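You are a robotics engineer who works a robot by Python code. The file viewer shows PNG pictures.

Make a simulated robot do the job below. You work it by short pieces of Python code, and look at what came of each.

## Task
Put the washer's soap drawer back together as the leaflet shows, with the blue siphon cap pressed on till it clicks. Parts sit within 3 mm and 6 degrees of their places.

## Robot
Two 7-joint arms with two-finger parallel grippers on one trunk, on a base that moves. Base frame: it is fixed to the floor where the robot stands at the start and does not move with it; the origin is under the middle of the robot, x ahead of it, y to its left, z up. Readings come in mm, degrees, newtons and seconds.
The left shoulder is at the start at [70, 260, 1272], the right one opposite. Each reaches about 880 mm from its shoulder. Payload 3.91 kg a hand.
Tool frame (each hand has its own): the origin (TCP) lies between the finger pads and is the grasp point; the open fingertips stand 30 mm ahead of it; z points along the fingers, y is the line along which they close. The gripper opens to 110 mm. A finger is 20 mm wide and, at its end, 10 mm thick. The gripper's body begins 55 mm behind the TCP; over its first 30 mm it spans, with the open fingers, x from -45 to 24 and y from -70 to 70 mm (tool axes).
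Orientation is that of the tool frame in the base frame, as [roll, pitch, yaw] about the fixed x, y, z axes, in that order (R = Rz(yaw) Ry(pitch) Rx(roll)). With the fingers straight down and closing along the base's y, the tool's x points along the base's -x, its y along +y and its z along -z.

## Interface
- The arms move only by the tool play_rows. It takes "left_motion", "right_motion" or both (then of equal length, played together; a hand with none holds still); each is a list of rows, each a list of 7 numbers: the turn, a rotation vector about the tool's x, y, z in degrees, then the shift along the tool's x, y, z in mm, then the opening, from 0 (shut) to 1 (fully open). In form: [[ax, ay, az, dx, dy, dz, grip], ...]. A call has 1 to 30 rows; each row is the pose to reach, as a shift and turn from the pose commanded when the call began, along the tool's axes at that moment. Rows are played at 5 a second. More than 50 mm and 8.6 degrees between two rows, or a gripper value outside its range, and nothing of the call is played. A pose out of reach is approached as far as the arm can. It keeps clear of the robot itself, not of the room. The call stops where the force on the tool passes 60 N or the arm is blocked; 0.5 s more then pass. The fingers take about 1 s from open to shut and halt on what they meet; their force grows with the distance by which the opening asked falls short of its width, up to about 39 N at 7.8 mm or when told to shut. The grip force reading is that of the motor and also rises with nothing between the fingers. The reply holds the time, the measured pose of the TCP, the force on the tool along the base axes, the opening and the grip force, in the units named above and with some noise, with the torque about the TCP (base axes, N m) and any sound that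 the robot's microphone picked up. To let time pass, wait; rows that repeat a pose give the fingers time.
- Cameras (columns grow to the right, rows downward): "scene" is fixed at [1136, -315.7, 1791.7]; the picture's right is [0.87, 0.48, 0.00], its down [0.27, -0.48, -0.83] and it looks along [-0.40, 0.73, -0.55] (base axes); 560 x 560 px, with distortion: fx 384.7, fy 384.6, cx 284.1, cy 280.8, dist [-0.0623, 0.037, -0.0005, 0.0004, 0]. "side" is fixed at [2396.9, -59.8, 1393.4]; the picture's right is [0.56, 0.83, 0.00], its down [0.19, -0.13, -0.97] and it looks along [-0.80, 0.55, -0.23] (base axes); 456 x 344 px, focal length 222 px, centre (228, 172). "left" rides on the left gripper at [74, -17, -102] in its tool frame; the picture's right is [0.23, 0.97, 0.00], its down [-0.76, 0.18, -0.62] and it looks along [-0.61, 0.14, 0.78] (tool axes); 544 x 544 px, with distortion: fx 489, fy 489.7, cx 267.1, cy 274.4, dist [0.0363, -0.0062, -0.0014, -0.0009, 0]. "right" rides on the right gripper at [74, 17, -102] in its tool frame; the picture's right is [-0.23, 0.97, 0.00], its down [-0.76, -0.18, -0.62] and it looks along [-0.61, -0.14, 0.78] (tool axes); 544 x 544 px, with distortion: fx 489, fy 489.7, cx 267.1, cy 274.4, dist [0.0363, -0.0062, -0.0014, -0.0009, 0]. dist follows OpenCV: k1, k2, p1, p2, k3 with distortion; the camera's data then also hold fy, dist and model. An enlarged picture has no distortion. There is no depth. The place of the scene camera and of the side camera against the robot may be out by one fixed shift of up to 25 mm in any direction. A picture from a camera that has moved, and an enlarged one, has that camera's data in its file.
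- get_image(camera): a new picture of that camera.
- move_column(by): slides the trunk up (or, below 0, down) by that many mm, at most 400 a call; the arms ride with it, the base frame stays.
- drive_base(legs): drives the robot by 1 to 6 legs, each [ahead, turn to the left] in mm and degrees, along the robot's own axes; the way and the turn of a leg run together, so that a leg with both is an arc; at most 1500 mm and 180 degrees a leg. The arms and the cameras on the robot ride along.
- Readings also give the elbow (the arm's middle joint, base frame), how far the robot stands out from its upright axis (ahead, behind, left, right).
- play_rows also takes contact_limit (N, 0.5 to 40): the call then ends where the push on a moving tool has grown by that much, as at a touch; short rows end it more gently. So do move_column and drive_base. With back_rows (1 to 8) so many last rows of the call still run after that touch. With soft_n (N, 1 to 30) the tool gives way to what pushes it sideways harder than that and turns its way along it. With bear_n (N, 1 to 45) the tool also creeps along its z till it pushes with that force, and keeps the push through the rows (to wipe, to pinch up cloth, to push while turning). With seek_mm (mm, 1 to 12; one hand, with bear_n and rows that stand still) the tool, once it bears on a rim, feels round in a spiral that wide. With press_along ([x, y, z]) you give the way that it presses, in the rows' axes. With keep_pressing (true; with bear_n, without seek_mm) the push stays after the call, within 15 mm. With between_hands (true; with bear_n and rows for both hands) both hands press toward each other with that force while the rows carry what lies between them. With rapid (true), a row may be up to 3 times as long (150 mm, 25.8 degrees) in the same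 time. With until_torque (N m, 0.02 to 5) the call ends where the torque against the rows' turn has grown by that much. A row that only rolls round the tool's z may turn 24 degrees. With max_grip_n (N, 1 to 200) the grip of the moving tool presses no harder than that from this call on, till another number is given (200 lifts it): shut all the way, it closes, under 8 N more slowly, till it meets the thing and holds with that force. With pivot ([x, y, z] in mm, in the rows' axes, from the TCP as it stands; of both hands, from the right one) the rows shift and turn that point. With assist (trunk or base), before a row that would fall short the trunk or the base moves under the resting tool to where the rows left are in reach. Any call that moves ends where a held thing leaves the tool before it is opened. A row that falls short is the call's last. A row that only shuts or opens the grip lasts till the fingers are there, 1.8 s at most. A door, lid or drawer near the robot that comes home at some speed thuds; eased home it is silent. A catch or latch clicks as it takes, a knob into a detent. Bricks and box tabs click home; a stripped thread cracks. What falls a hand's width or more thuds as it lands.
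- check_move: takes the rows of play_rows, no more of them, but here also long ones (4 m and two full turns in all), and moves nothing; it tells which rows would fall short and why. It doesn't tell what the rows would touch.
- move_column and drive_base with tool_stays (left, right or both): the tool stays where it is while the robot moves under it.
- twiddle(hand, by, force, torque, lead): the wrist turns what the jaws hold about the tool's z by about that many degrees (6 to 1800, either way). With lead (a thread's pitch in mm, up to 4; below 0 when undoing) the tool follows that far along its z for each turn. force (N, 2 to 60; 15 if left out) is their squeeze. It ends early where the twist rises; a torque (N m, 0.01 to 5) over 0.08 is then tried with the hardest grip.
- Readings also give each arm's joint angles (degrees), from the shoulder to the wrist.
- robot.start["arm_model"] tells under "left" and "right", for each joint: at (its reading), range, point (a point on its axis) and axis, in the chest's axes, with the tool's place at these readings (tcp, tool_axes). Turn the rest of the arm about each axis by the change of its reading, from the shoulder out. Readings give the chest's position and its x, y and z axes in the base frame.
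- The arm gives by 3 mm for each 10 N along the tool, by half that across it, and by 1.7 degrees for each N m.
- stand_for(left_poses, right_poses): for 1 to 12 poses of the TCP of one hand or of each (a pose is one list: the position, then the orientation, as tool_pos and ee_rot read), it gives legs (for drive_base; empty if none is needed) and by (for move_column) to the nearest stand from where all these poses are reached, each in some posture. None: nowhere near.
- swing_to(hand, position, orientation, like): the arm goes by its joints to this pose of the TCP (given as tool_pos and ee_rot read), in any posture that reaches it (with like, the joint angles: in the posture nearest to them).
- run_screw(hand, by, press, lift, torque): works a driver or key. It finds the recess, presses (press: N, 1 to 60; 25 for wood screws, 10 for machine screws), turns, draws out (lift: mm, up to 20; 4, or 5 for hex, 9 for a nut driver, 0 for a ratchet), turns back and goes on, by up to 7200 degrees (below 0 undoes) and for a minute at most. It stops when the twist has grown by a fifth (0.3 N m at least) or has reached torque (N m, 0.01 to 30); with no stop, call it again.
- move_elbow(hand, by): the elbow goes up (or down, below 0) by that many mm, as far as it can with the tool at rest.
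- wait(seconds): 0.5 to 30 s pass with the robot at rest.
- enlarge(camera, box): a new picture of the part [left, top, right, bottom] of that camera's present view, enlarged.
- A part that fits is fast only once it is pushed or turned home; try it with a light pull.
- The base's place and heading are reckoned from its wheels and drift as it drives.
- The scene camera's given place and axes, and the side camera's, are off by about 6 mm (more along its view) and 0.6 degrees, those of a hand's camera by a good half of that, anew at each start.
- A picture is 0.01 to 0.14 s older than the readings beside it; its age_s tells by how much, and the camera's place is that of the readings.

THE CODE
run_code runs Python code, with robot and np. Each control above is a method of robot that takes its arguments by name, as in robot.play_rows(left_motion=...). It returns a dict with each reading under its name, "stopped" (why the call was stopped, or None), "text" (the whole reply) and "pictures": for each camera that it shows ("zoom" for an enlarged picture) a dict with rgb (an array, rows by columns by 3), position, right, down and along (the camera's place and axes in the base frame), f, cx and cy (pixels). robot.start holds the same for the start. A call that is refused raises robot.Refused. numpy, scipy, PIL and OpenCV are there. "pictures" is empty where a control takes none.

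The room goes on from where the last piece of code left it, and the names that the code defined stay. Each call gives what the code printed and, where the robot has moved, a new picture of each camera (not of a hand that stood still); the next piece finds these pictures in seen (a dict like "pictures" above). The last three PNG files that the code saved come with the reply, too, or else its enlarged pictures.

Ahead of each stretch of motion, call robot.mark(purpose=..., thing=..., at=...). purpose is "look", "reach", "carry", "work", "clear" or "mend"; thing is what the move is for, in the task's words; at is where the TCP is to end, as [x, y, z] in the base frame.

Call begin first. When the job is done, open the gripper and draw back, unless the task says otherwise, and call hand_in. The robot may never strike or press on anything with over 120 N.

Request:
begin()

```text
The code runs in /workdir/runs/start0.
t: 0.0
left_tool_pos: [376.7, 508.7, 1163.3]
left_ee_rot: [-179.9, 0.0, 179.9]
left_ft_force: [0.2, -0.2, -0.1]
left_wrist_torque: [-0.01, 0.01, -0.02]
left_opening: 109.7
left_grasp_force: 0.0
left_joint angles: [-10.3, 130.6, 1.2, 118.4, -59.2, 29.1, 130.8]
left_elbow: [143.5, 548.4, 1507.4]
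right_tool_pos: [456.1, 1.6, 1111.7]
right_ee_rot: [180.0, 0.0, 180.0]
right_ft_force: [0.0, 0.6, 0.7]
right_wrist_torque: [0.01, -0.03, -0.03]
right_opening: 110.0
right_grasp_force: 0.1
right_joint angles: [113.8, 0.6, -101.3, 100.5, -74.6, 21.4, -169.6]
right_elbow: [421.4, -233.8, 1418.7]
trunk travel left (down, up): [-782.0, 158.0]
robot x, y, heading: [-1.9, -0.3, 0.1]
stands out: [502.0, 284.0, 629.0, 323.0]
chest position: [0.5, -0.1, 1272.2]
chest axes: [[1.0, 0.0, -0.0001], [0.0, 1.0, -0.0002], [0.0001, 0.0002, 1.0]]
at 0 s; pictures: scene, right, left, side
```

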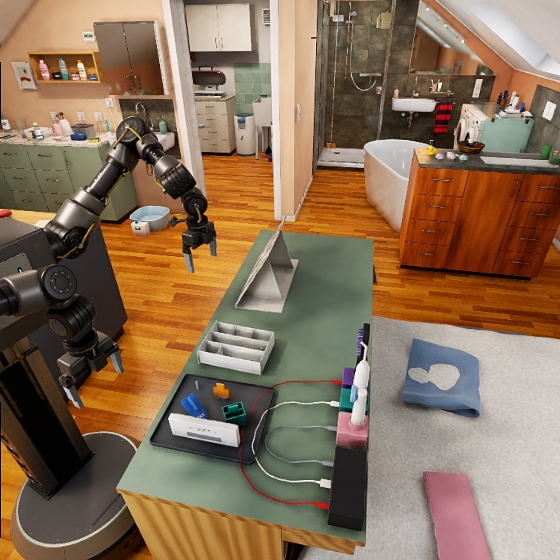

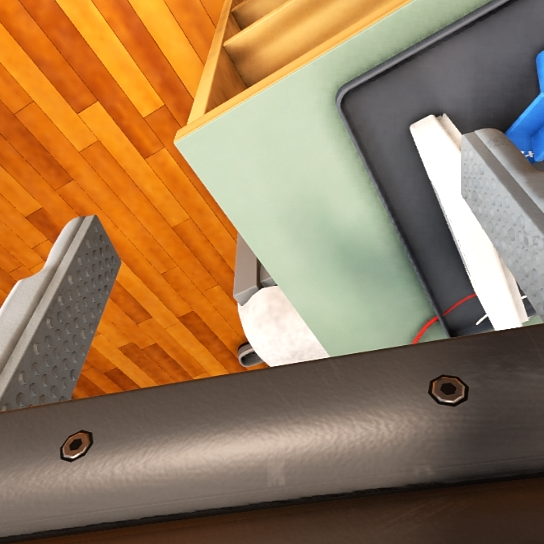

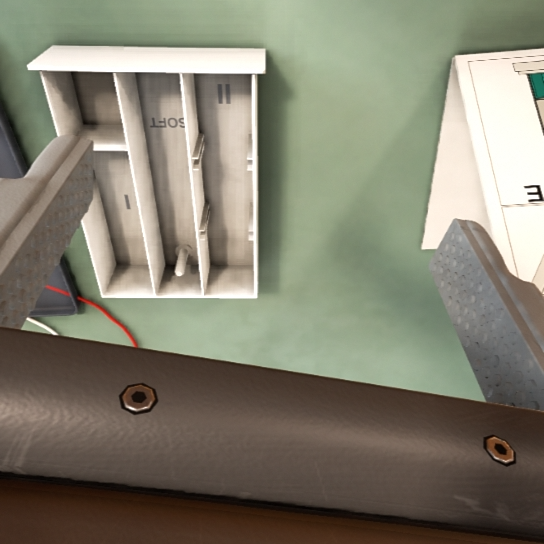

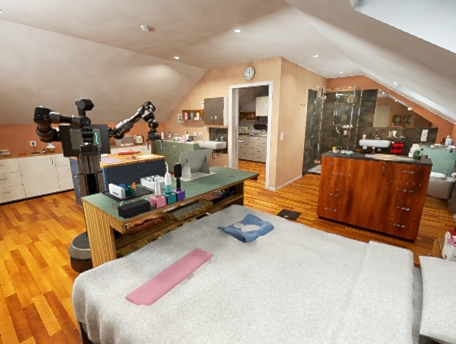

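```python
print(robot.start.keys())
for k,v in robot.start['pictures'].items():
    print(k,{a:b for a,b in v.items() if a!='rgb'})
print(robot.start['arm_model'])
a=robot.enlarge(camera='scene',box=[145,360,285,480])
b=robot.enlarge(camera='scene',box=[185,300,285,400])
c=robot.enlarge(camera='scene',box=[215,215,315,315])
print({x:y for x,y in a['pictures']['zoom'].items() if x!='rgb'}, a['pictures']['zoom']['rgb'].shape)
```

```text
dict_keys(['stopped', 'text', 't', 'left_tool_pos', 'left_ee_rot', 'left_ft_force', 'left_wrist_torque', 'left_opening', 'left_grasp_force', 'left_joint angles', 'left_elbow', 'right_tool_pos', 'right_ee_rot', 'right_ft_force', 'right_wrist_torque', 'right_opening', 'right_grasp_force', 'right_joint angles', 'right_elbow', 'trunk travel left (down, up)', 'robot x, y, heading', 'stands out', 'chest position', 'chest axes', 'pictures', 'arm_model'])
scene {'position': array([1136. , -315.7, 1791.7]), 'right': array([0.8746, 0.4849, 0.    ]), 'down': array([ 0.2673, -0.4821, -0.8344]), 'along': array([-0.4046,  0.7297, -0.5512]), 'f': 384.7, 'cx': 284.1, 'cy': 280.8, 'fy': 384.6, 'dist': array([-0.0623,  0.037 , -0.0005,  0.0004,  0.    ]), 'model': 'radial', 'age_s': 0.044}
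right {'position': array([ 382.3,   18.4, 1212. ]), 'right': array([ 2.268e-01,  9.739e-01, -6.000e-04]), 'down': array([ 0.7623, -0.1771,  0.6226]), 'along': array([ 0.6062, -0.1416, -0.7826]), 'f': 489.0, 'cx': 267.1, 'cy': 274.4, 'fy': 489.7, 'dist': array([ 0.0363, -0.0062, -0.0014, -0.0009,  0.    ]), 'model': 'radial', 'age_s': 0.021}
left {'position': array([ 300.3,  492.2, 1263.8]), 'right': array([-2.273e-01,  9.739e-01, -8.000e-04]), 'down': array([0.7613, 0.1782, 0.6233]), 'along': array([ 0.6072,  0.1411, -0.7819]), 'f': 489.0, 'cx': 267.1, 'cy': 274.4, 'fy': 489.7, 'dist': array([ 0.0363, -0.0062, -0.0014, -0.0009,  0.    ]), 'model': 'radial', 'age_s': 0.03}
side {'position': array([2396.9,  -59.8, 1393.4]), 'right': array([0.5649, 0.8252, 0.    ]), 'down': array([ 0.1927, -0.1319, -0.9723]), 'along': array([-0.8023,  0.5493, -0.2336]), 'f': 221.9, 'cx': 228.0, 'cy': 172.0, 'age_s': 0.041}
{'left': {'at': [-10.25, 130.65, 1.17, 118.39, -59.16, 29.12, 130.81], 'range': [[-66.0, 170.0], [-23.0, 147.0], [-147.0, 147.0], [2.0, 144.0], [-84.0, 84.0], [-115.0, 115.0], [-172.0, 172.0]], 'point': [[69.8, 187.5, 0.1], [69.8, 259.9, 0.1], [83.0, 346.0, 72.9], [144.2, 546.5, 237.7], [350.6, 480.6, 148.9], [375.3, 509.1, 81.2], [375.3, 509.2, 26.2]], 'axis': [[0.0, -1.0, -0.0002], [0.9841, 0.0, -0.1778], [-0.1158, -0.7586, -0.6412], [-0.1147, 0.6514, -0.75], [-0.571, -0.6611, -0.4868], [-0.7568, 0.6537, 0.0], [-0.0001, -0.0002, 1.0]], 'slides': [False, False, False, False, False, False, False], 'tcp': [375.3, 509.2, -108.8], 'tool_axes': [[-1.0, 0.0001, -0.0001], [0.0001, 1.0, 0.0002], [0.0001, 0.0002, -1.0]]}, 'right': {'at': [113.82, 0.61, -101.34, 100.53, -74.64, 21.39, -169.57], 'range': [[-66.0, 170.0], [-23.0, 147.0], [-147.0, 147.0], [2.0, 144.0], [-84.0, 84.0],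 [-115.0, 115.0], [-172.0, 172.0]], 'point': [[69.8, -188.1, 0.0], [69.8, -260.4, 0.0], [173.6, -261.7, 45.9], [418.7, -234.1, 147.5], [428.6, -4.7, 101.6], [456.4, 0.4, 29.5], [456.4, 0.5, -25.5]], 'axis': [[0.0, -1.0, -0.0002], [0.404, 0.0002, -0.9148], [0.9147, -0.0108, 0.404], [-0.3942, 0.1963, 0.8978], [0.9156, 0.1686, 0.3651], [-0.1813, 0.9834, 0.0004], [0.0003, 0.0005, -1.0]], 'slides': [False, False, False, False, False, False, False], 'tcp': [456.5, 0.5, -160.5], 'tool_axes': [[-1.0, -0.0003, -0.0003], [-0.0003, 1.0, 0.0005], [0.0003, 0.0005, -1.0]]}}
{'position': array([1136. , -315.7, 1791.7]), 'right': array([0.8746, 0.4849, 0.    ]), 'down': array([ 0.2673, -0.4821, -0.8344]), 'along': array([-0.4046,  0.7297, -0.5512]), 'f': 1507.1, 'cx': 556.3, 'cy': -274.2, 'age_s': 0.044} (560, 560, 3)
at 0 s; pictures: 002_zoom.png, 003_zoom.png, 004_zoom.png
```

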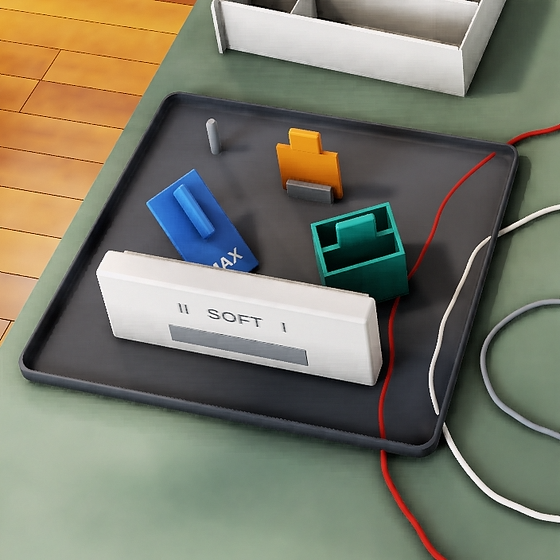

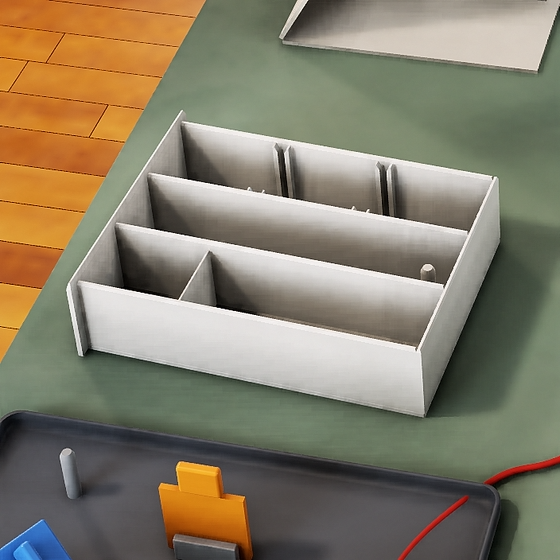

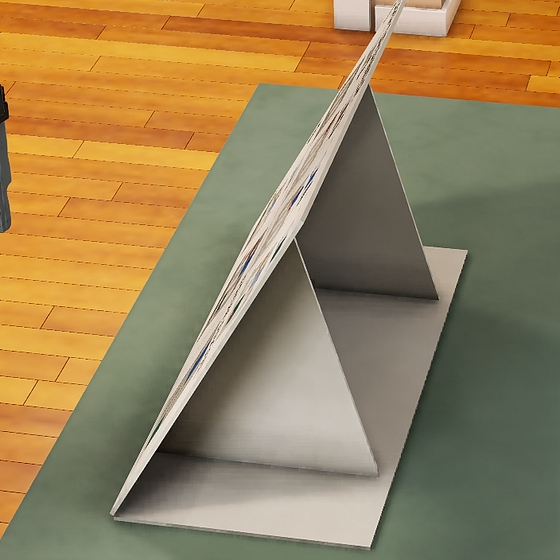

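```python
import cv2
from PIL import Image
from scipy.spatial.transform import Rotation as Rot
def K_of(p): return np.array([[p['f'],0,p['cx']],[0,p.get('fy',p['f']),p['cy']],[0,0,1.]])
def ray(p,uv):
    uv=np.array(uv,float).reshape(1,1,2)
    d=p.get('dist',None)
    n=cv2.undistortPoints(uv,K_of(p),None if d is None else np.array(d,float)).ravel()
    v=n[0]*p['right']+n[1]*p['down']+p['along']
    return np.array(p['position'],float),v/np.linalg.norm(v)
def onz(p,uv,z):
    o,v=ray(p,uv); return o+v*(z-o[2])/v[2]
def proj(p,X):
    X=np.atleast_2d(np.array(X,float))-p['position']
    c=np.stack([X@p['right'],X@p['down'],X@p['along']],1)
    d=p.get('dist',None)
    uv,_=cv2.projectPoints(c,np.zeros(3),np.zeros(3),K_of(p),np.zeros(5) if d is None else np.array(d,float))
    return uv.reshape(-1,2)
def tri(*obs):
    A=np.zeros((3,3));b=np.zeros(3);rs=[]
    for p,uv in obs:
        o,v=ray(p,uv);M=np.eye(3)-np.outer(v,v);A+=M;b+=M@o;rs.append((o,M))
    X=np.linalg.solve(A,b)
    return X.round(1),[round(float(np.linalg.norm(M@(X-o))),1) for o,M in rs]
def zoom(cam,box): return robot.enlarge(camera=cam,box=list(box))['pictures']['zoom']
S0=robot.start['pictures']
Zs_tray=a['pictures']['zoom'];Zs_dr=b['pictures']['zoom'];Zs_lf=c['pictures']['zoom']
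Zl_dr=zoom('left',[10,30,290,310])
Zl_lf=zoom('left',[400,40,544,260])
Zr=zoom('right',[380,0,544,200])
print(tri((Zs_dr,(497,177)),(S0['left'],(257,297))))
print(tri((Zs_dr,(419,350)),(S0['left'],(102,297))))
print(tri((Zs_dr,(181,111)),(S0['left'],(265,69))))
print(tri((Zs_dr,(68,287)),(S0['left'],(28,66))))
print(tri((Zs_lf,(113,518)),(S0['left'],(453,56))))
print(tri((Zs_lf,(371,547)),(S0['left'],(422,248))))
```

```text
(array([610.3, 555.4, 904.9]), [1.9, 1.9])
(array([645.5, 407.7, 903.2]), [1.1, 1.1])
(array([399.2, 512.8, 907.3]), [1.3, 1.3])
(array([437.5, 352.4, 902.9]), [0.9, 0.9])
(array([372.2, 657.4, 856.6]), [0.0, 0.0])
(array([549.6, 714.7, 855.8]), [2.7, 2.7])
at 0 s; pictures: 005_zoom.png, 006_zoom.png, 007_zoom.png
```

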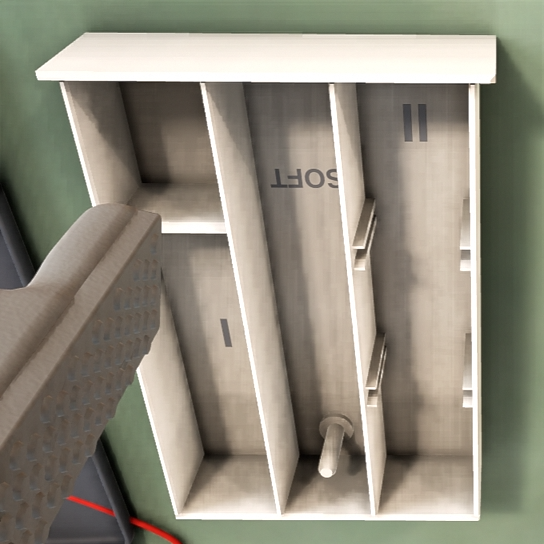

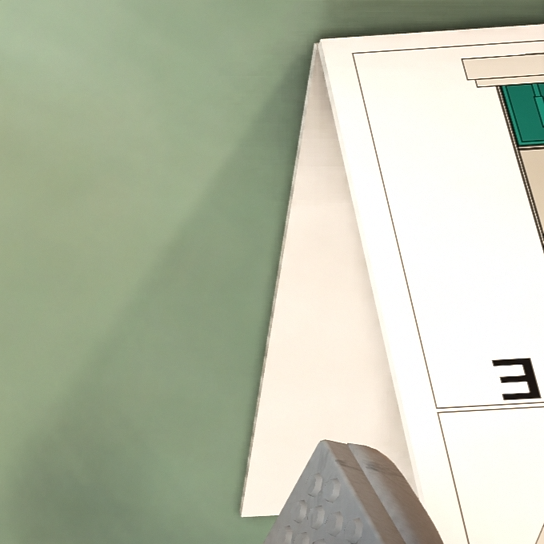

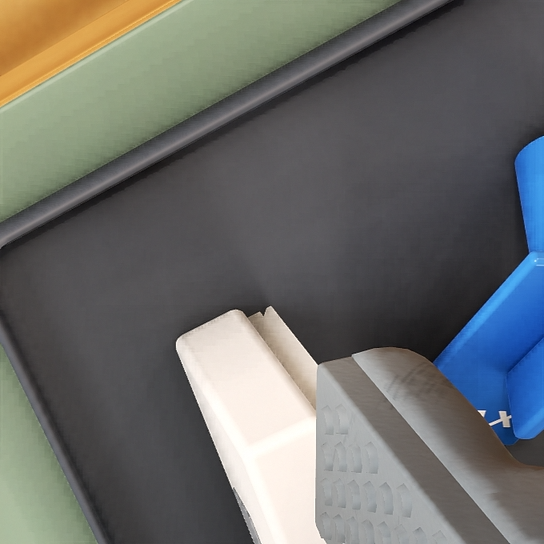

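```python
for uv in [(113,518),(371,547),(467,250)]: print(onz(Zs_lf,uv,855).round(1))
print('tray',[onz(Zs_tray,uv,860).round(0) for uv in [(170,95),(515,148),(435,452),(22,372)]])
print('panel bottom',[onz(Zs_tray,uv,857).round(0) for uv in [(113,337),(374,386)]])
print('orange',onz(Zs_tray,(310,203),857).round(0),'green',onz(Zs_tray,(375,290),857).round(0),'blue',onz(Zs_tray,(215,245),857).round(0),'pin',onz(Zs_tray,(216,152),857).round(0))
print('desk',[onz(S0['scene'],uv,853).round(0) for uv in [(117,488),(366,541),(373,240),(261,231)]])
print(robot.start['text'])
```

```text
[370.9 659.  855. ]
[549.  719.5 855. ]
[ 418.7 1120.1  855. ]
tray [array([441., 285., 860.]), array([716., 374., 860.]), array([798., 132., 860.]), array([521.,  44., 860.])]
panel bottom [array([554.,  96., 857.]), array([735., 153., 857.])]
orange [605. 255. 857.] green [693. 216. 857.] blue [567. 190. 857.] pin [511. 259. 857.]
desk [array([536., -85., 853.]), array([1112.,  101.,  853.]), array([ 669., 1498.,  853.]), array([  94., 1301.,  853.])]
t: 0.0
left_tool_pos: [376.7, 508.7, 1163.3]
left_ee_rot: [-179.9, 0.0, 179.9]
left_ft_force: [0.2, -0.2, -0.1]
left_wrist_torque: [-0.01, 0.01, -0.02]
left_opening: 109.7
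left_grasp_force: 0.0
left_joint angles: [-10.3, 130.6, 1.2, 118.4, -59.2, 29.1, 130.8]
left_elbow: [143.5, 548.4, 1507.4]
right_tool_pos: [456.1, 1.6, 1111.7]
right_ee_rot: [180.0, 0.0, 180.0]
right_ft_force: [0.0, 0.6, 0.7]
right_wrist_torque: [0.01, -0.03, -0.03]
right_opening: 110.0
right_grasp_force: 0.1
right_joint angles: [113.8, 0.6, -101.3, 100.5, -74.6, 21.4, -169.6]
right_elbow: [421.4, -233.8, 1418.7]
trunk travel left (down, up): [-782.0, 158.0]
robot x, y, heading: [-1.9, -0.3, 0.1]
stands out: [502.0, 284.0, 629.0, 323.0]
chest position: [0.5, -0.1, 1272.2]
chest axes: [[1.0, 0.0, -0.0001], [0.0, 1.0, -0.0002], [0.0001, 0.0002, 1.0]]
at 0 s; pictures: none, as the robot has not moved
```

```python
def onplane(p,uv,P0,n):
    o,v=ray(p,uv);n=np.array(n,float);return o+v*((np.array(P0)-o)@n)/(v@n)
ang=np.radians(18);U=np.array([np.cos(ang),np.sin(ang),0]);V=np.array([-np.sin(ang),np.cos(ang),0]);Z=np.array([0,0,1.])
L0=np.array([371,659,855.]);Lt=onplane(Zs_lf,(297,233),L0,V);print(Lt,np.linalg.norm(Lt-L0))
Lc=[L0,L0+421*V,Lt+421*V,Lt]
def Rof(rpy): return Rot.from_euler('xyz',rpy,degrees=True).as_matrix()
def rpy(R): return Rot.from_matrix(R).as_euler('xyz',degrees=True)
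def Rax(ax,deg): ax=np.array(ax,float);return Rot.from_rotvec(ax/np.linalg.norm(ax)*np.radians(deg)).as_matrix()
R0=np.diag([-1.,1,-1])
def Rdown(yaw,tilt=0): # tilt>0: fingers point forward
    return Rax(Z,yaw)@Rax([0,1,0],-tilt)@R0
cmd={h:(np.array(robot.start[h+'_tool_pos'],float),R0.copy()) for h in('left','right')}
CAM={}
for h in('left','right'):
    p=S0[h];R=Rof(robot.start[h+'_ee_rot']);t=np.array(robot.start[h+'_tool_pos'])
    CAM[h]={k:R.T@p[k] for k in('right','down','along')};CAM[h]['position']=R.T@(p['position']-t);print(h,CAM[h])
def vcam(h,pos,R):
    p={k:v for k,v in S0[h].items() if k!='rgb'}
    for k in('right','down','along'):p[k]=R@CAM[h][k]
    p['position']=np.array(pos)+R@CAM[h]['position'];return p
def row(h,pos,R,g,base=None):
    p0,Rb=base or cmd[h]
    return [*np.degrees(Rot.from_matrix(Rb.T@R).as_rotvec()).tolist(),*(Rb.T@(np.array(pos)-p0)).tolist(),float(g)]
for pos,yaw,tilt in [((202,685,1219),41,25),((150,700,1230),35,25),((130,690,1250),35,25),((170,640,1260),45,25)]:
    R=Rdown(yaw,tilt);print(pos,proj(vcam('left',pos,R),Lc).round(0).tolist())
    print(robot.check_move(left_motion=[row('left',pos,R,1)])['text'])
```

```text
[ 505.20123588  702.6046248  1105.42049481] 287.4400098087529
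left {'right': array([ 2.28999429e-01,  9.73501717e-01, -8.99081530e-04]), 'down': array([-0.76098782,  0.17844031, -0.62361239]), 'along': array([-0.60695281,  0.143524  ,  0.78165069]), 'position': array([  76.37108572,  -16.80869812, -100.47081633])}
right {'right': array([-2.268e-01,  9.739e-01,  6.000e-04]), 'down': array([-0.7623, -0.1771, -0.6226]), 'along': array([-0.6062, -0.1416,  0.7826]), 'position': array([  73.8,   16.8, -100.3])}
(202, 685, 1219) [[109.0, -134.0], [463.0, 135.0], [373.0, 367.0], [-34.0, 229.0]]
every row is in reach
(150, 700, 1230) [[80.0, -85.0], [448.0, 128.0], [369.0, 360.0], [-29.0, 246.0]]
every row is in reach
(130, 690, 1250) [[85.0, -72.0], [435.0, 128.0], [359.0, 349.0], [-17.0, 238.0]]
every row is in reach
(170, 640, 1260) [[127.0, -97.0], [422.0, 146.0], [338.0, 347.0], [-9.0, 211.0]]
every row is in reach
at 0 s; pictures: scene, side
```

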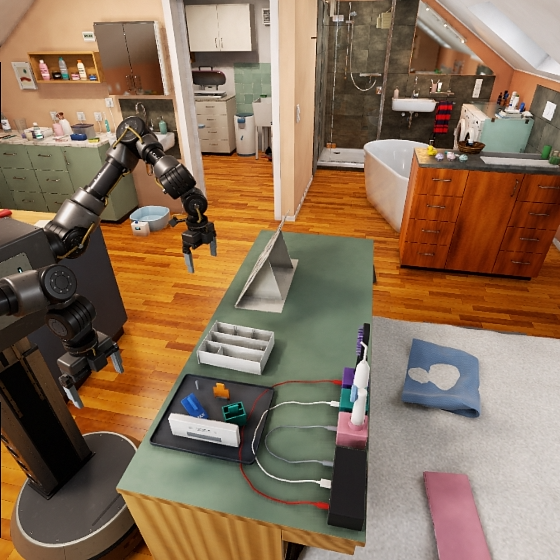

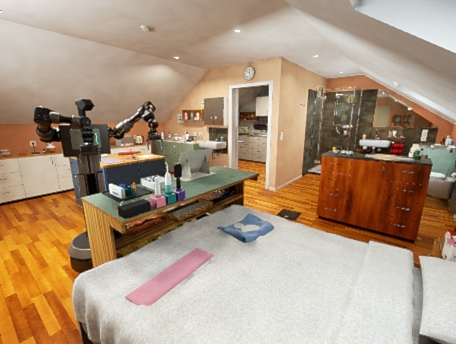

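```python
from scipy.optimize import minimize, least_squares
clearL=np.array([(4,4),(540,4),(540,280),(490,225),(452,215),(425,260),(478,396),(30,326),(98,186),(96,137),(55,130),(4,172)],np.float32)
edge=np.array([Lc[i]+(Lc[(i+1)%4]-Lc[i])*t for i in range(4) for t in np.linspace(0,1,8)[:-1]])
cen=np.mean(Lc,0);edge=cen+(edge-cen)*0.98
nL=np.cross(Lt-L0,V);nL/=np.linalg.norm(nL);print(nL)
def cost(x):
    R=Rdown(x[3],x[4])@Rax(Z,x[5]);p=vcam('left',x[:3]*10,R);uv=proj(p,edge)
    pen=sum(max(0,-cv2.pointPolygonTest(clearL,(float(a),float(b)),True))**2 for a,b in uv)
    d=p['position']-cen;obl=np.degrees(np.arccos(d@nL/np.linalg.norm(d)))
    return pen+np.linalg.norm(x[:3]*10-cmd['left'][0])+3*np.degrees(Rot.from_matrix(R0.T@R).magnitude())+max(0,obl-33)**2*3
r=minimize(cost,[15,68,130,30,12,0],method='Powell');x=r.x;print(x.round(1),r.fun)
r=minimize(cost,x,method='Nelder-Mead',options=dict(maxiter=3000));x=r.x;print(x.round(1),r.fun)
Pl=x[:3]*10;Rl=Rdown(x[3],x[4])@Rax(Z,x[5]);print(proj(vcam('left',Pl,Rl),Lc).round(0),rpy(Rl))
print(robot.check_move(left_motion=[row('left',Pl,Rl,1)])['text'])
```

```text
[-0.82856956 -0.26921857  0.49091123]
[1.650e+01 6.750e+01 1.331e+02 2.940e+01 1.180e+01 1.000e-01] 412.42070987266254
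[ 21.3  60.5 124.8  57.3  18.6  18.5] 340.9997734476679
[[153.  -2.]
 [448. 175.]
 [402. 387.]
 [ 58. 301.]] [ 173.91155991   17.58428337 -142.16949072]
every row is in reach
at 0 s; pictures: scene, side
```

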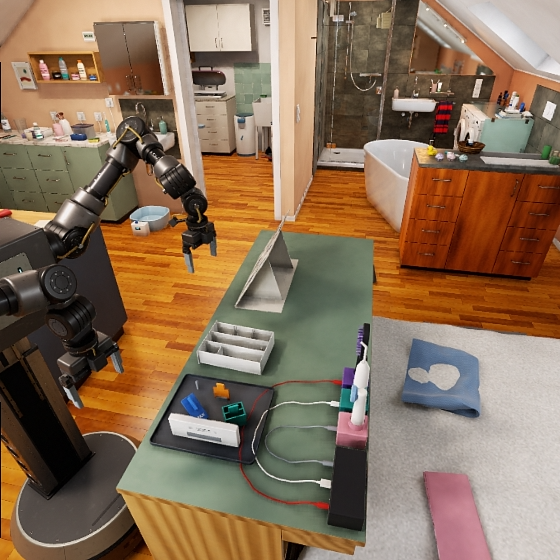

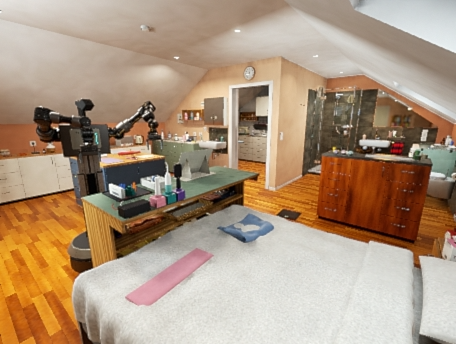

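```python
from scipy.spatial.transform import Slerp
grip={'left':1.0,'right':1.0}
def plan(h,wps,step=35,rstep=6.5,blend=40,n=None,ease=True):
    """wps: list of (pos,R,grip). returns list of (pos,R,g) rows along a rounded path"""
    P=[cmd[h][0]]+[np.array(w[0],float) for w in wps];Rs=[cmd[h][1]]+[w[1] for w in wps];G=[grip[h]]+[w[2] for w in wps]
    d=[max(np.linalg.norm(P[i+1]-P[i])/step,np.degrees(Rot.from_matrix(Rs[i].T@Rs[i+1]).magnitude())/rstep,1e-3) for i in range(len(wps))]
    s=np.r_[0,np.cumsum(d)];sl=Slerp(s,Rot.from_matrix(Rs));P=np.array(P)
    lin=lambda t:np.array([np.interp(t,s,P[:,k]) for k in range(3)])
    def pos(t):
        for i in range(1,len(s)-1):
            l0=np.linalg.norm(P[i]-P[i-1])+1e-6;l1=np.linalg.norm(P[i+1]-P[i])+1e-6
            a=min(0.45,blend/l0)*d[i-1];b=min(0.45,blend/l1)*d[i]
            if blend>0 and s[i]-a<t<s[i]+b:
                u=(t-s[i]+a)/(2*a) if t<s[i] else 0.5+(t-s[i])/(2*b)
                return (1-u)**2*lin(s[i]-a)+2*u*(1-u)*P[i]+u*u*lin(s[i]+b)
        return lin(t)
    if n is None: n=max(1,int(np.ceil(s[-1]+(1.4 if ease and s[-1]>1 else 0))))
    w=np.ones(n)
    if ease and n>=5: w[0]=w[-1]=0.45;w[1]=w[-2]=0.85
    elif ease and n>=3: w[0]=w[-1]=0.6
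    ts=np.minimum(np.cumsum(w)/w.sum()*s[-1],s[-1])
    return [(pos(t),sl(t).as_matrix(),float(np.interp(t,s,G))) for t in ts]
def show(r,h):
    print(h,'t',r['t'],'stop',r['stopped'],'pos',r[h+'_tool_pos'],'rot',r[h+'_ee_rot'],'F',r[h+'_ft_force'],'T',r[h+'_wrist_torque'],'open',r[h+'_opening'],'gf',r[h+'_grasp_force'],'j',r[h+'_joint angles'])
    known=set(robot.start.keys())
    for k in r:
        if k not in known: print('  ',k,r[k])
def play(paths,**kw):
    global last
    r=robot.play_rows(**{h+'_motion':[row(h,*w) for w in p] for h,p in paths.items()},**kw);last=r
    for h,p in paths.items():
        grip[h]=p[-1][2]
        if r['stopped'] or 'bear_n' in kw or 'soft_n' in kw: cmd[h]=(np.array(r[h+'_tool_pos'],float),Rof(r[h+'_ee_rot']))
        else: cmd[h]=(np.array(p[-1][0]),p[-1][1])
        show(r,h)
    return r
def go(h,wps,step=35,rstep=6.5,blend=40,n=None,ease=True,**kw): return play({h:plan(h,wps,step,rstep,blend,n,ease)},**kw)
Pl=np.array([200,605,1260.]);Rl=Rdown(56,18)@Rax(Z,18)
robot.mark(purpose='look',thing='leaflet',at=Pl.tolist())
r=go('left',[(Pl,Rl,1)])
print(r['text'])
```

```text
left t 2.3 stop None pos [199.2, 607.3, 1258.5] rot [174.5, 17.2, -142.8] F [0.2, 0.6, -0.3] T [0.02, -0.01, 0.02] open 109.7 gf 0.0 j [40.5, 139.5, -28.4, 129.2, -74.7, 24.4, 144.9]
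   left joints allow a turn about the tool's z of [310.0, -20.0]
t: 2.3
left_tool_pos: [199.2, 607.3, 1258.5]
left_ee_rot: [174.5, 17.2, -142.8]
left_ft_force: [0.2, 0.6, -0.3]
left_wrist_torque: [0.02, -0.01, 0.02]
left_opening: 109.7
left_grasp_force: 0.0
left_joint angles: [40.5, 139.5, -28.4, 129.2, -74.7, 24.4, 144.9]
left_elbow: [-90.5, 516.0, 1501.5]
right_tool_pos: [456.4, 2.0, 1111.5]
right_ee_rot: [180.0, 0.0, 180.0]
right_ft_force: [0.3, 0.4, -0.1]
right_wrist_torque: [0.02, 0.04, 0.03]
right_opening: 110.0
right_grasp_force: 0.1
right_joint angles: [113.8, 0.6, -101.4, 100.4, -74.6, 21.4, -169.6]
right_elbow: [417.4, -234.8, 1418.4]
left joints allow a turn about the tool's z of: [310.0, -20.0]
trunk travel left (down, up): [-782.0, 158.0]
robot x, y, heading: [-1.9, -0.3, 0.1]
stands out: [502.0, 284.0, 669.0, 323.0]
chest position: [0.7, 0.1, 1272.2]
chest axes: [[1.0, 0.0, -0.0003], [0.0, 1.0, -0.0004], [0.0003, 0.0004, 1.0]]
at 2 s; pictures: scene, left, side
```

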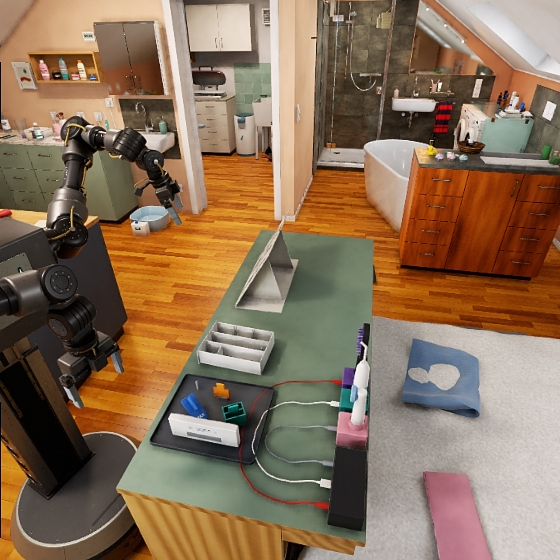

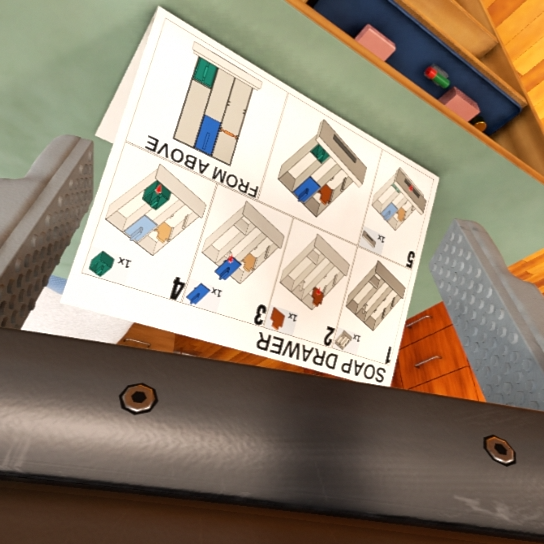

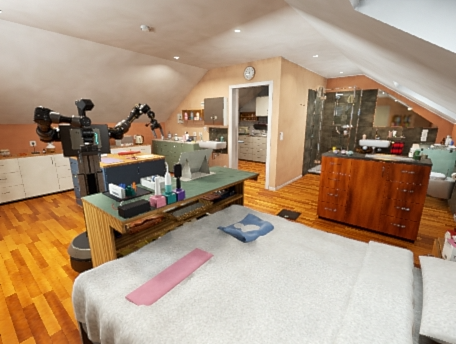

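```python
def mosaic(pics,O,ex,ey,w,h,s):
    """rectify pictures onto plane O+ex*x+ey*y, s px/mm"""
    xs,ys=np.meshgrid(np.arange(int(w*s))/s,np.arange(int(h*s))/s)
    X=np.array(O)+xs[...,None]*ex+ys[...,None]*ey
    out=np.zeros(xs.shape+(3,),np.uint8);best=np.full(xs.shape,0.)
    for p in pics:
        D=X-p['position'];z=D@p['along'];x=D@p['right']/z;y=D@p['down']/z
        if p.get('dist') is not None:
            k1,k2,p1,p2,k3=p['dist'];r2=x*x+y*y;f=1+k1*r2+k2*r2*r2
            x,y=x*f+2*p1*x*y+p2*(r2+2*x*x),y*f+p1*(r2+2*y*y)+2*p2*x*y
        u=(x*p['f']+p['cx']).astype(np.float32);v=(y*p.get('fy',p['f'])+p['cy']).astype(np.float32)
        H,W=p['rgb'].shape[:2];m=np.minimum(np.minimum(u,W-1-u),np.minimum(v,H-1-v))
        im=cv2.remap(np.ascontiguousarray(p['rgb']),u,v,cv2.INTER_CUBIC);k=m>best;out[k]=im[k];best[k]=m[k]
    return out
PL=seen['left']
tiles=[zoom('left',[x,y,x+110,y+110]) for x in(60,150,240,330) for y in(0,95,190,280)]
c0=onplane(PL,(159,6),L0,nL);c1=onplane(PL,(439,178),L0,nL);c2=onplane(PL,(388,386),L0,nL);c3=onplane(PL,(62,303),L0,nL)
print(c0,c1,c2,c3)
ex=(c3-c2)/np.linalg.norm(c3-c2);ey=(c1-c2)/np.linalg.norm(c1-c2)
M=mosaic(tiles,c2,ex,ey,425,295,5)
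Image.fromarray(M[150:800,:1080]).save('lf1.png');Image.fromarray(M[150:800,1040:]).save('lf2.png');Image.fromarray(M[760:,:]).save('lf3.png')
```

```text
[366.76375568 664.36060937 850.78977346] [ 245.96670113 1052.13458652  859.56364719] [ 382.23543786 1087.07743764 1108.72354333] [ 505.71366124  707.24235278 1108.82873329]
at 2 s; pictures: lf1.png, lf2.png
```

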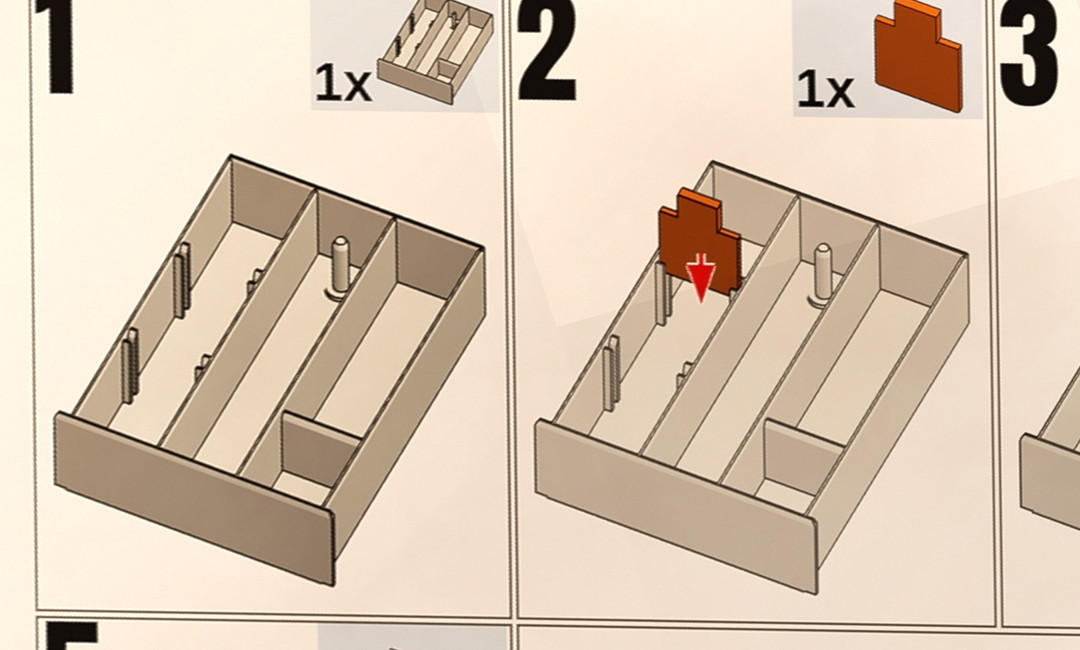

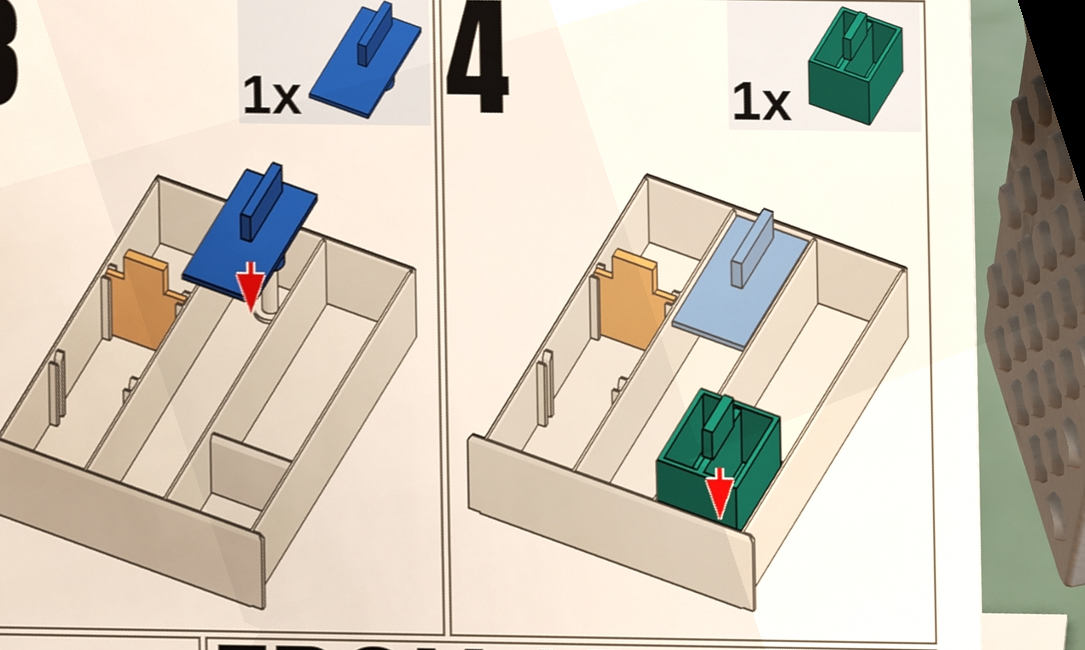

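```python
Image.fromarray(M[760:,:1280]).save('lf4.png');Image.fromarray(M[760:,1200:]).save('lf5.png');Image.fromarray(M).resize((1062,737)).save('lf6.png')
```

```text
at 2 s; pictures: lf4.png, lf5.png, lf6.png
```

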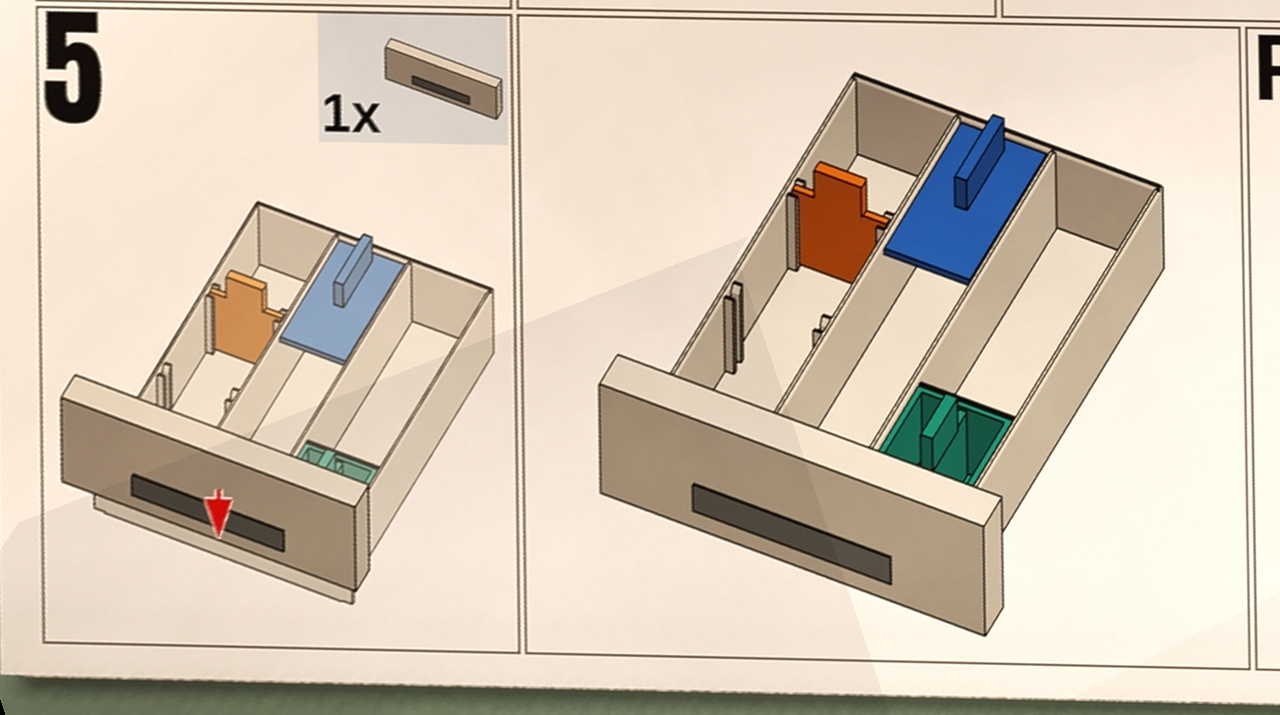

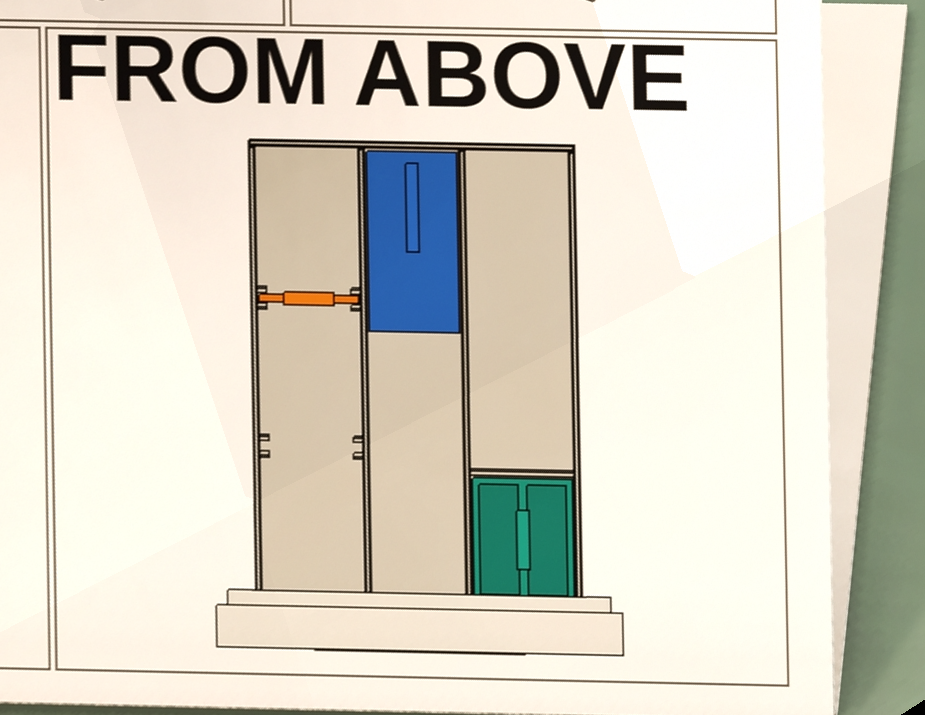

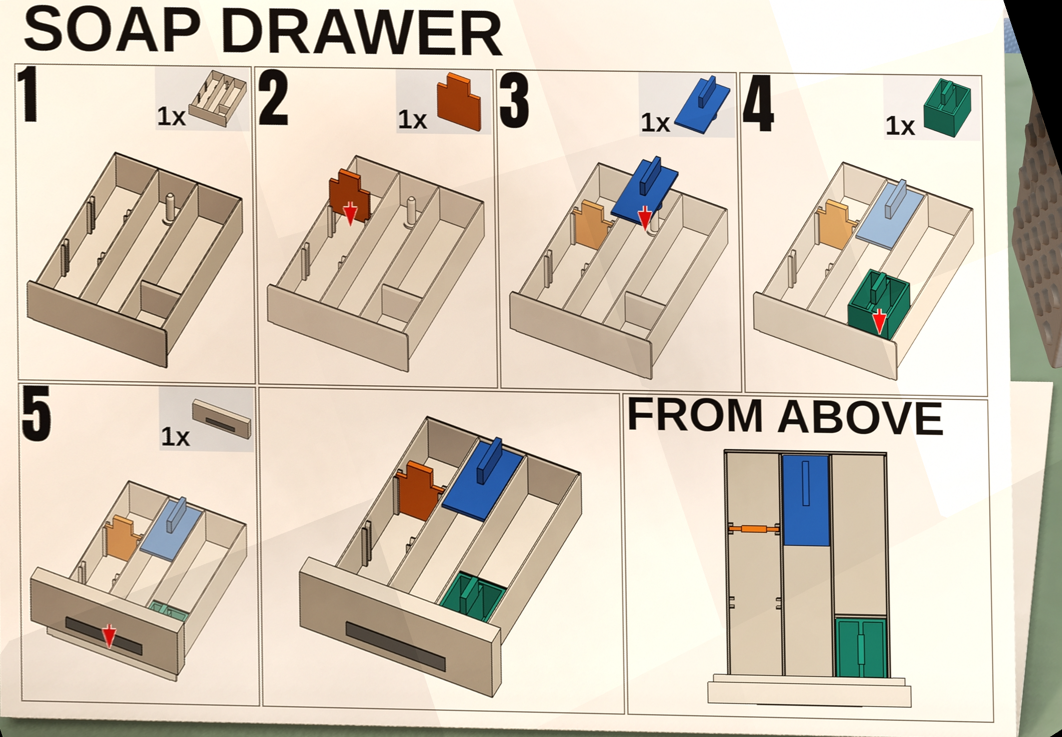

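```python
Zs1=zoom('scene',[172,368,232,428]);Zs2=zoom('scene',[200,375,260,435]);Zs3=zoom('scene',[160,385,250,475])
```

```text
at 2 s; pictures: 033_zoom.png, 034_zoom.png, 035_zoom.png
```

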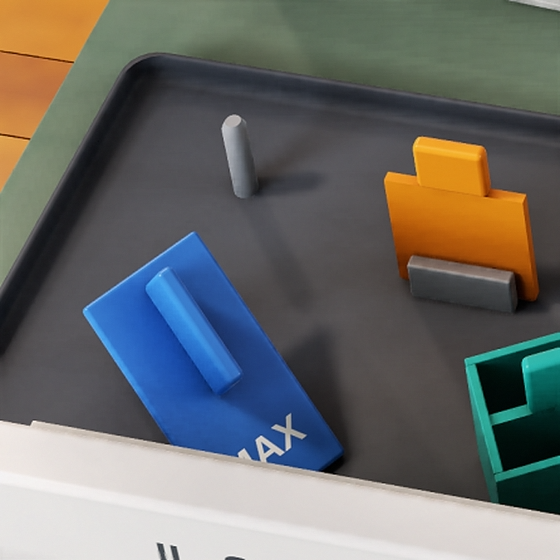

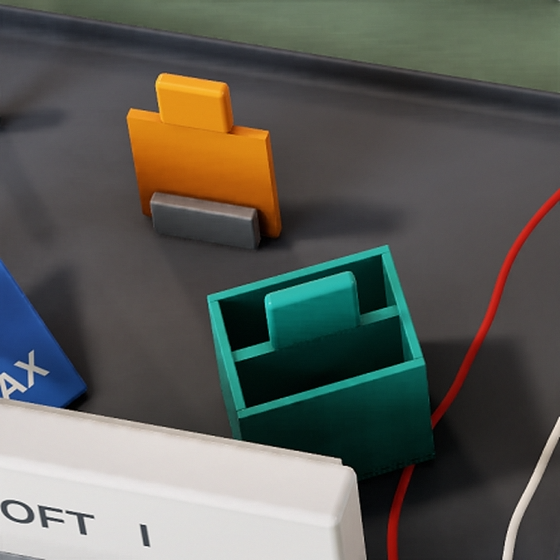

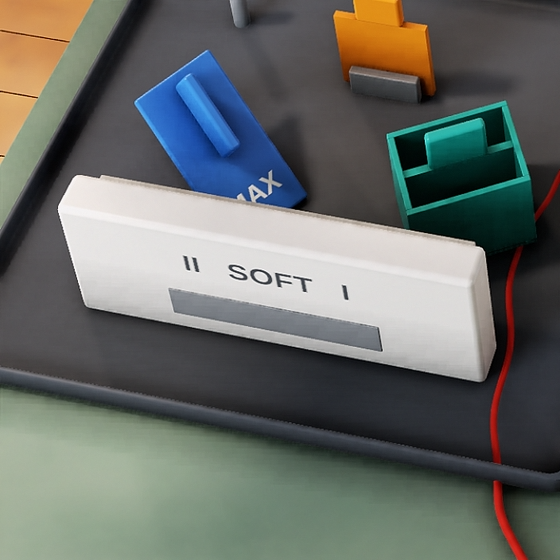

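```python
print(np.array([t['position'] for t in tiles])[:6], np.array([t['along'] for t in tiles])[:4])
rr=robot.get_image(camera='left');print(rr.keys());print(rr['text'])
AM=robot.start['arm_model']
def fk(h,q,chest=np.array([0.5,0,1272.2])):
    m=AM[h];R=np.eye(3);t=np.zeros(3);pts=[]
    for i in range(7):
        p=np.array(m['point'][i]);pts.append(R@p+t+chest)
        Ri=Rax(m['axis'][i],q[i]-m['at'][i]);t=t+R@(p-Ri@p);R=R@Ri
    return R@np.array(m['tcp'])+t+chest,R@np.array(m['tool_axes']).T,pts
def ik(h,pos,R,q0):
    lo,hi=np.array(AM[h]['range']).T;q0=np.clip(q0,lo+1,hi-1)
    def f(q):
        p,Rq,_=fk(h,q);return np.r_[p-pos,np.degrees(Rot.from_matrix(R.T@Rq).as_rotvec())*5,0.02*(q-q0),0.5*((q-(lo+hi)/2)/((hi-lo)/2))**4]
    r=least_squares(f,q0,bounds=(lo,hi));return r.x,np.linalg.norm(r.fun[:6])
print(fk('left',last['left_joint angles'])[0])
Zs_d=[zoom('scene',[192,305,252,365]),zoom('scene',[222,315,282,375])]
Zf=[zoom('left',[0,110,110,220]),zoom('left',[415,200,525,310])]
```

```text
[[ 134.   524.  1330.9]
 [ 134.   524.  1330.9]
 [ 134.   524.  1330.9]
 [ 134.   524.  1330.9]
 [ 134.   524.  1330.9]
 [ 134.   524.  1330.9]] [[ 0.5115  0.6581 -0.5526]
 [ 0.5115  0.6581 -0.5526]
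 [ 0.5115  0.6581 -0.5526]
 [ 0.5115  0.6581 -0.5526]]
dict_keys(['stopped', 'text', 'taken', 'pictures'])
taken
[ 198.76005707  604.91113178 1259.4594391 ]
at 2 s; pictures: 038_zoom.png, 039_zoom.png, 040_zoom.png
```

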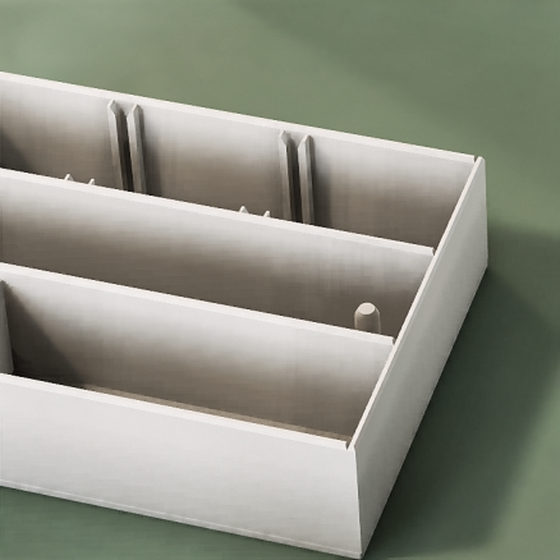

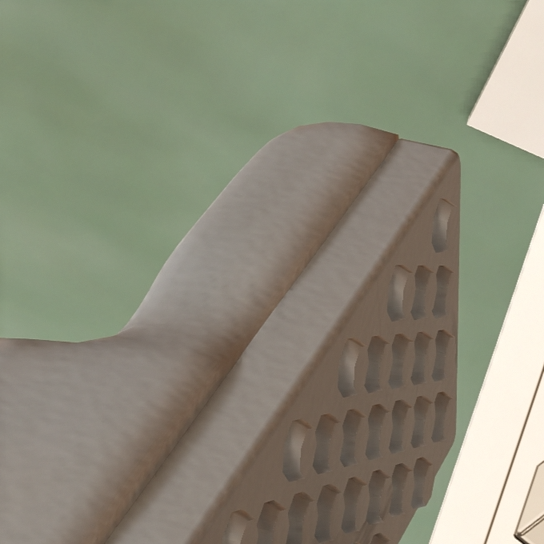

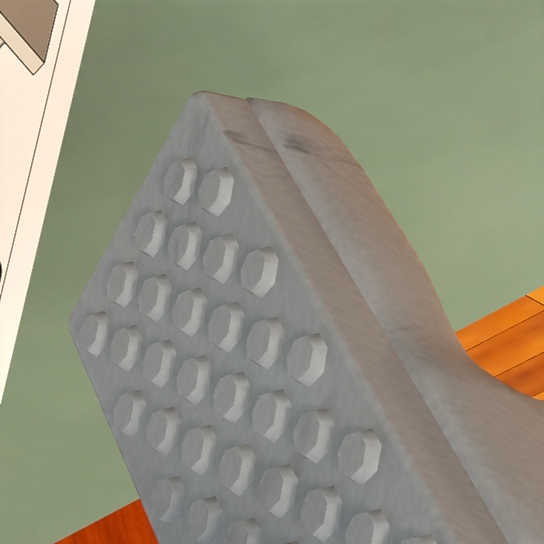

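```python
def Rc(p): 
    A=np.stack([p['right'],p['down'],p['along']],1);u,s,vt=np.linalg.svd(A);return u@vt
Rm=Rof(last['left_ee_rot'])
print(Rm.T@(PL['position']-last['left_tool_pos']),Rl.T@(PL['position']-Pl));print(Rm.T@Rc(PL));print(Rl.T@Rc(PL));print(R0.T@Rc(S0['left']))
for p,uvs,y in [(Zf[0],[(459,151),(455,443)],-55),(Zf[1],[(197,90),(68,322)],55)]:
    for uv in uvs:
        q=dict(p);q['position']=np.array([74,-17,-102.])
        for k in('right','down','along'):q[k]=Rl.T@p[k]
        print(onplane(q,uv,[0,y,0],[0,1,0]).round(1),onz(q,uv,30).round(1))
# orange from scene
for z in (855,858):
    b=onz(Zs2,(279,238),z);print('orange base corner',b.round(1))
    n=V
    for nm,uv in dict(tr=(268,139),tl=(128,117),tabl=(156,83),tabr=(229,94),bl=(143,213)).items(): print(nm,onplane(Zs2,uv,b,n).round(1))
q=np.array(last['left_joint angles'])
for pos,yaw in [((450,400,1130),18),((560,260,1050),18),((603,258,940),18),((540,515,1000),-76.6),((540,515,940),103.4)]:
    q,e=ik('left',np.array(pos,float),Rdown(yaw),q);print(pos,yaw,q.round(0),round(e,1))
```

```text
[  76.31271111  -17.27886149 -101.53571327] [ 76.1965722  -14.85104289 -99.5858369 ]
[[ 0.22814301 -0.76216479 -0.60585113]
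 [ 0.97362596  0.1797436   0.14051591]
 [ 0.00180158 -0.62193012  0.78307068]]
[[ 0.22932313 -0.76083033 -0.60708164]
 [ 0.97333266  0.1830099   0.13831453]
 [ 0.00586806 -0.62261111  0.78250941]]
[[ 2.27293855e-01 -7.61348977e-01 -6.07194564e-01]
 [ 9.73825896e-01  1.78207971e-01  1.41085232e-01]
 [ 7.91814240e-04 -6.23369597e-01  7.81926927e-01]]
[  1.9 -55.   40. ] [  6.9 -52.3  30. ]
[-19.3 -55.   40.2] [-12.6 -52.3  30. ]
[10.2 55.  24.1] [ 7.3 58.4 30. ]
[-8.  55.  24.1] [-11.8  58.4  30. ]
orange base corner [623.2 270.9 855. ]
tr [623.4 271.  903.2]
tl [578.4 256.3 903.2]
tabl [589.3 259.9 921.8]
tabr [612.6 267.4 921.9]
bl [578.6 256.4 856.5]
orange base corner [624.8 269.  858. ]
tr [625.1 269.1 906.1]
tl [580.2 254.5 906.1]
tabl [591.  258.  924.5]
tabr [614.2 265.6 924.7]
bl [580.4 254.6 859.5]
(450, 400, 1130) 18 [-30. 144.  15. 118. -44.  27. 170.] 0.0
(560, 260, 1050) 18 [-66. 147.  58.  99. -66.  16. 172.] 22.0
(603, 258, 940) 18 [-66. 147.  38. 100. -41.  11. 172.] 85.4
(540, 515, 1000) -76.6 [-56. 145.   3.  87. -25.  31.  62.] 0.0
(540, 515, 940) 103.4 [-66. 130.  39.  55. -80.  41. 172.] 185.6
at 2 s; pictures: none, as the robot has not moved
```

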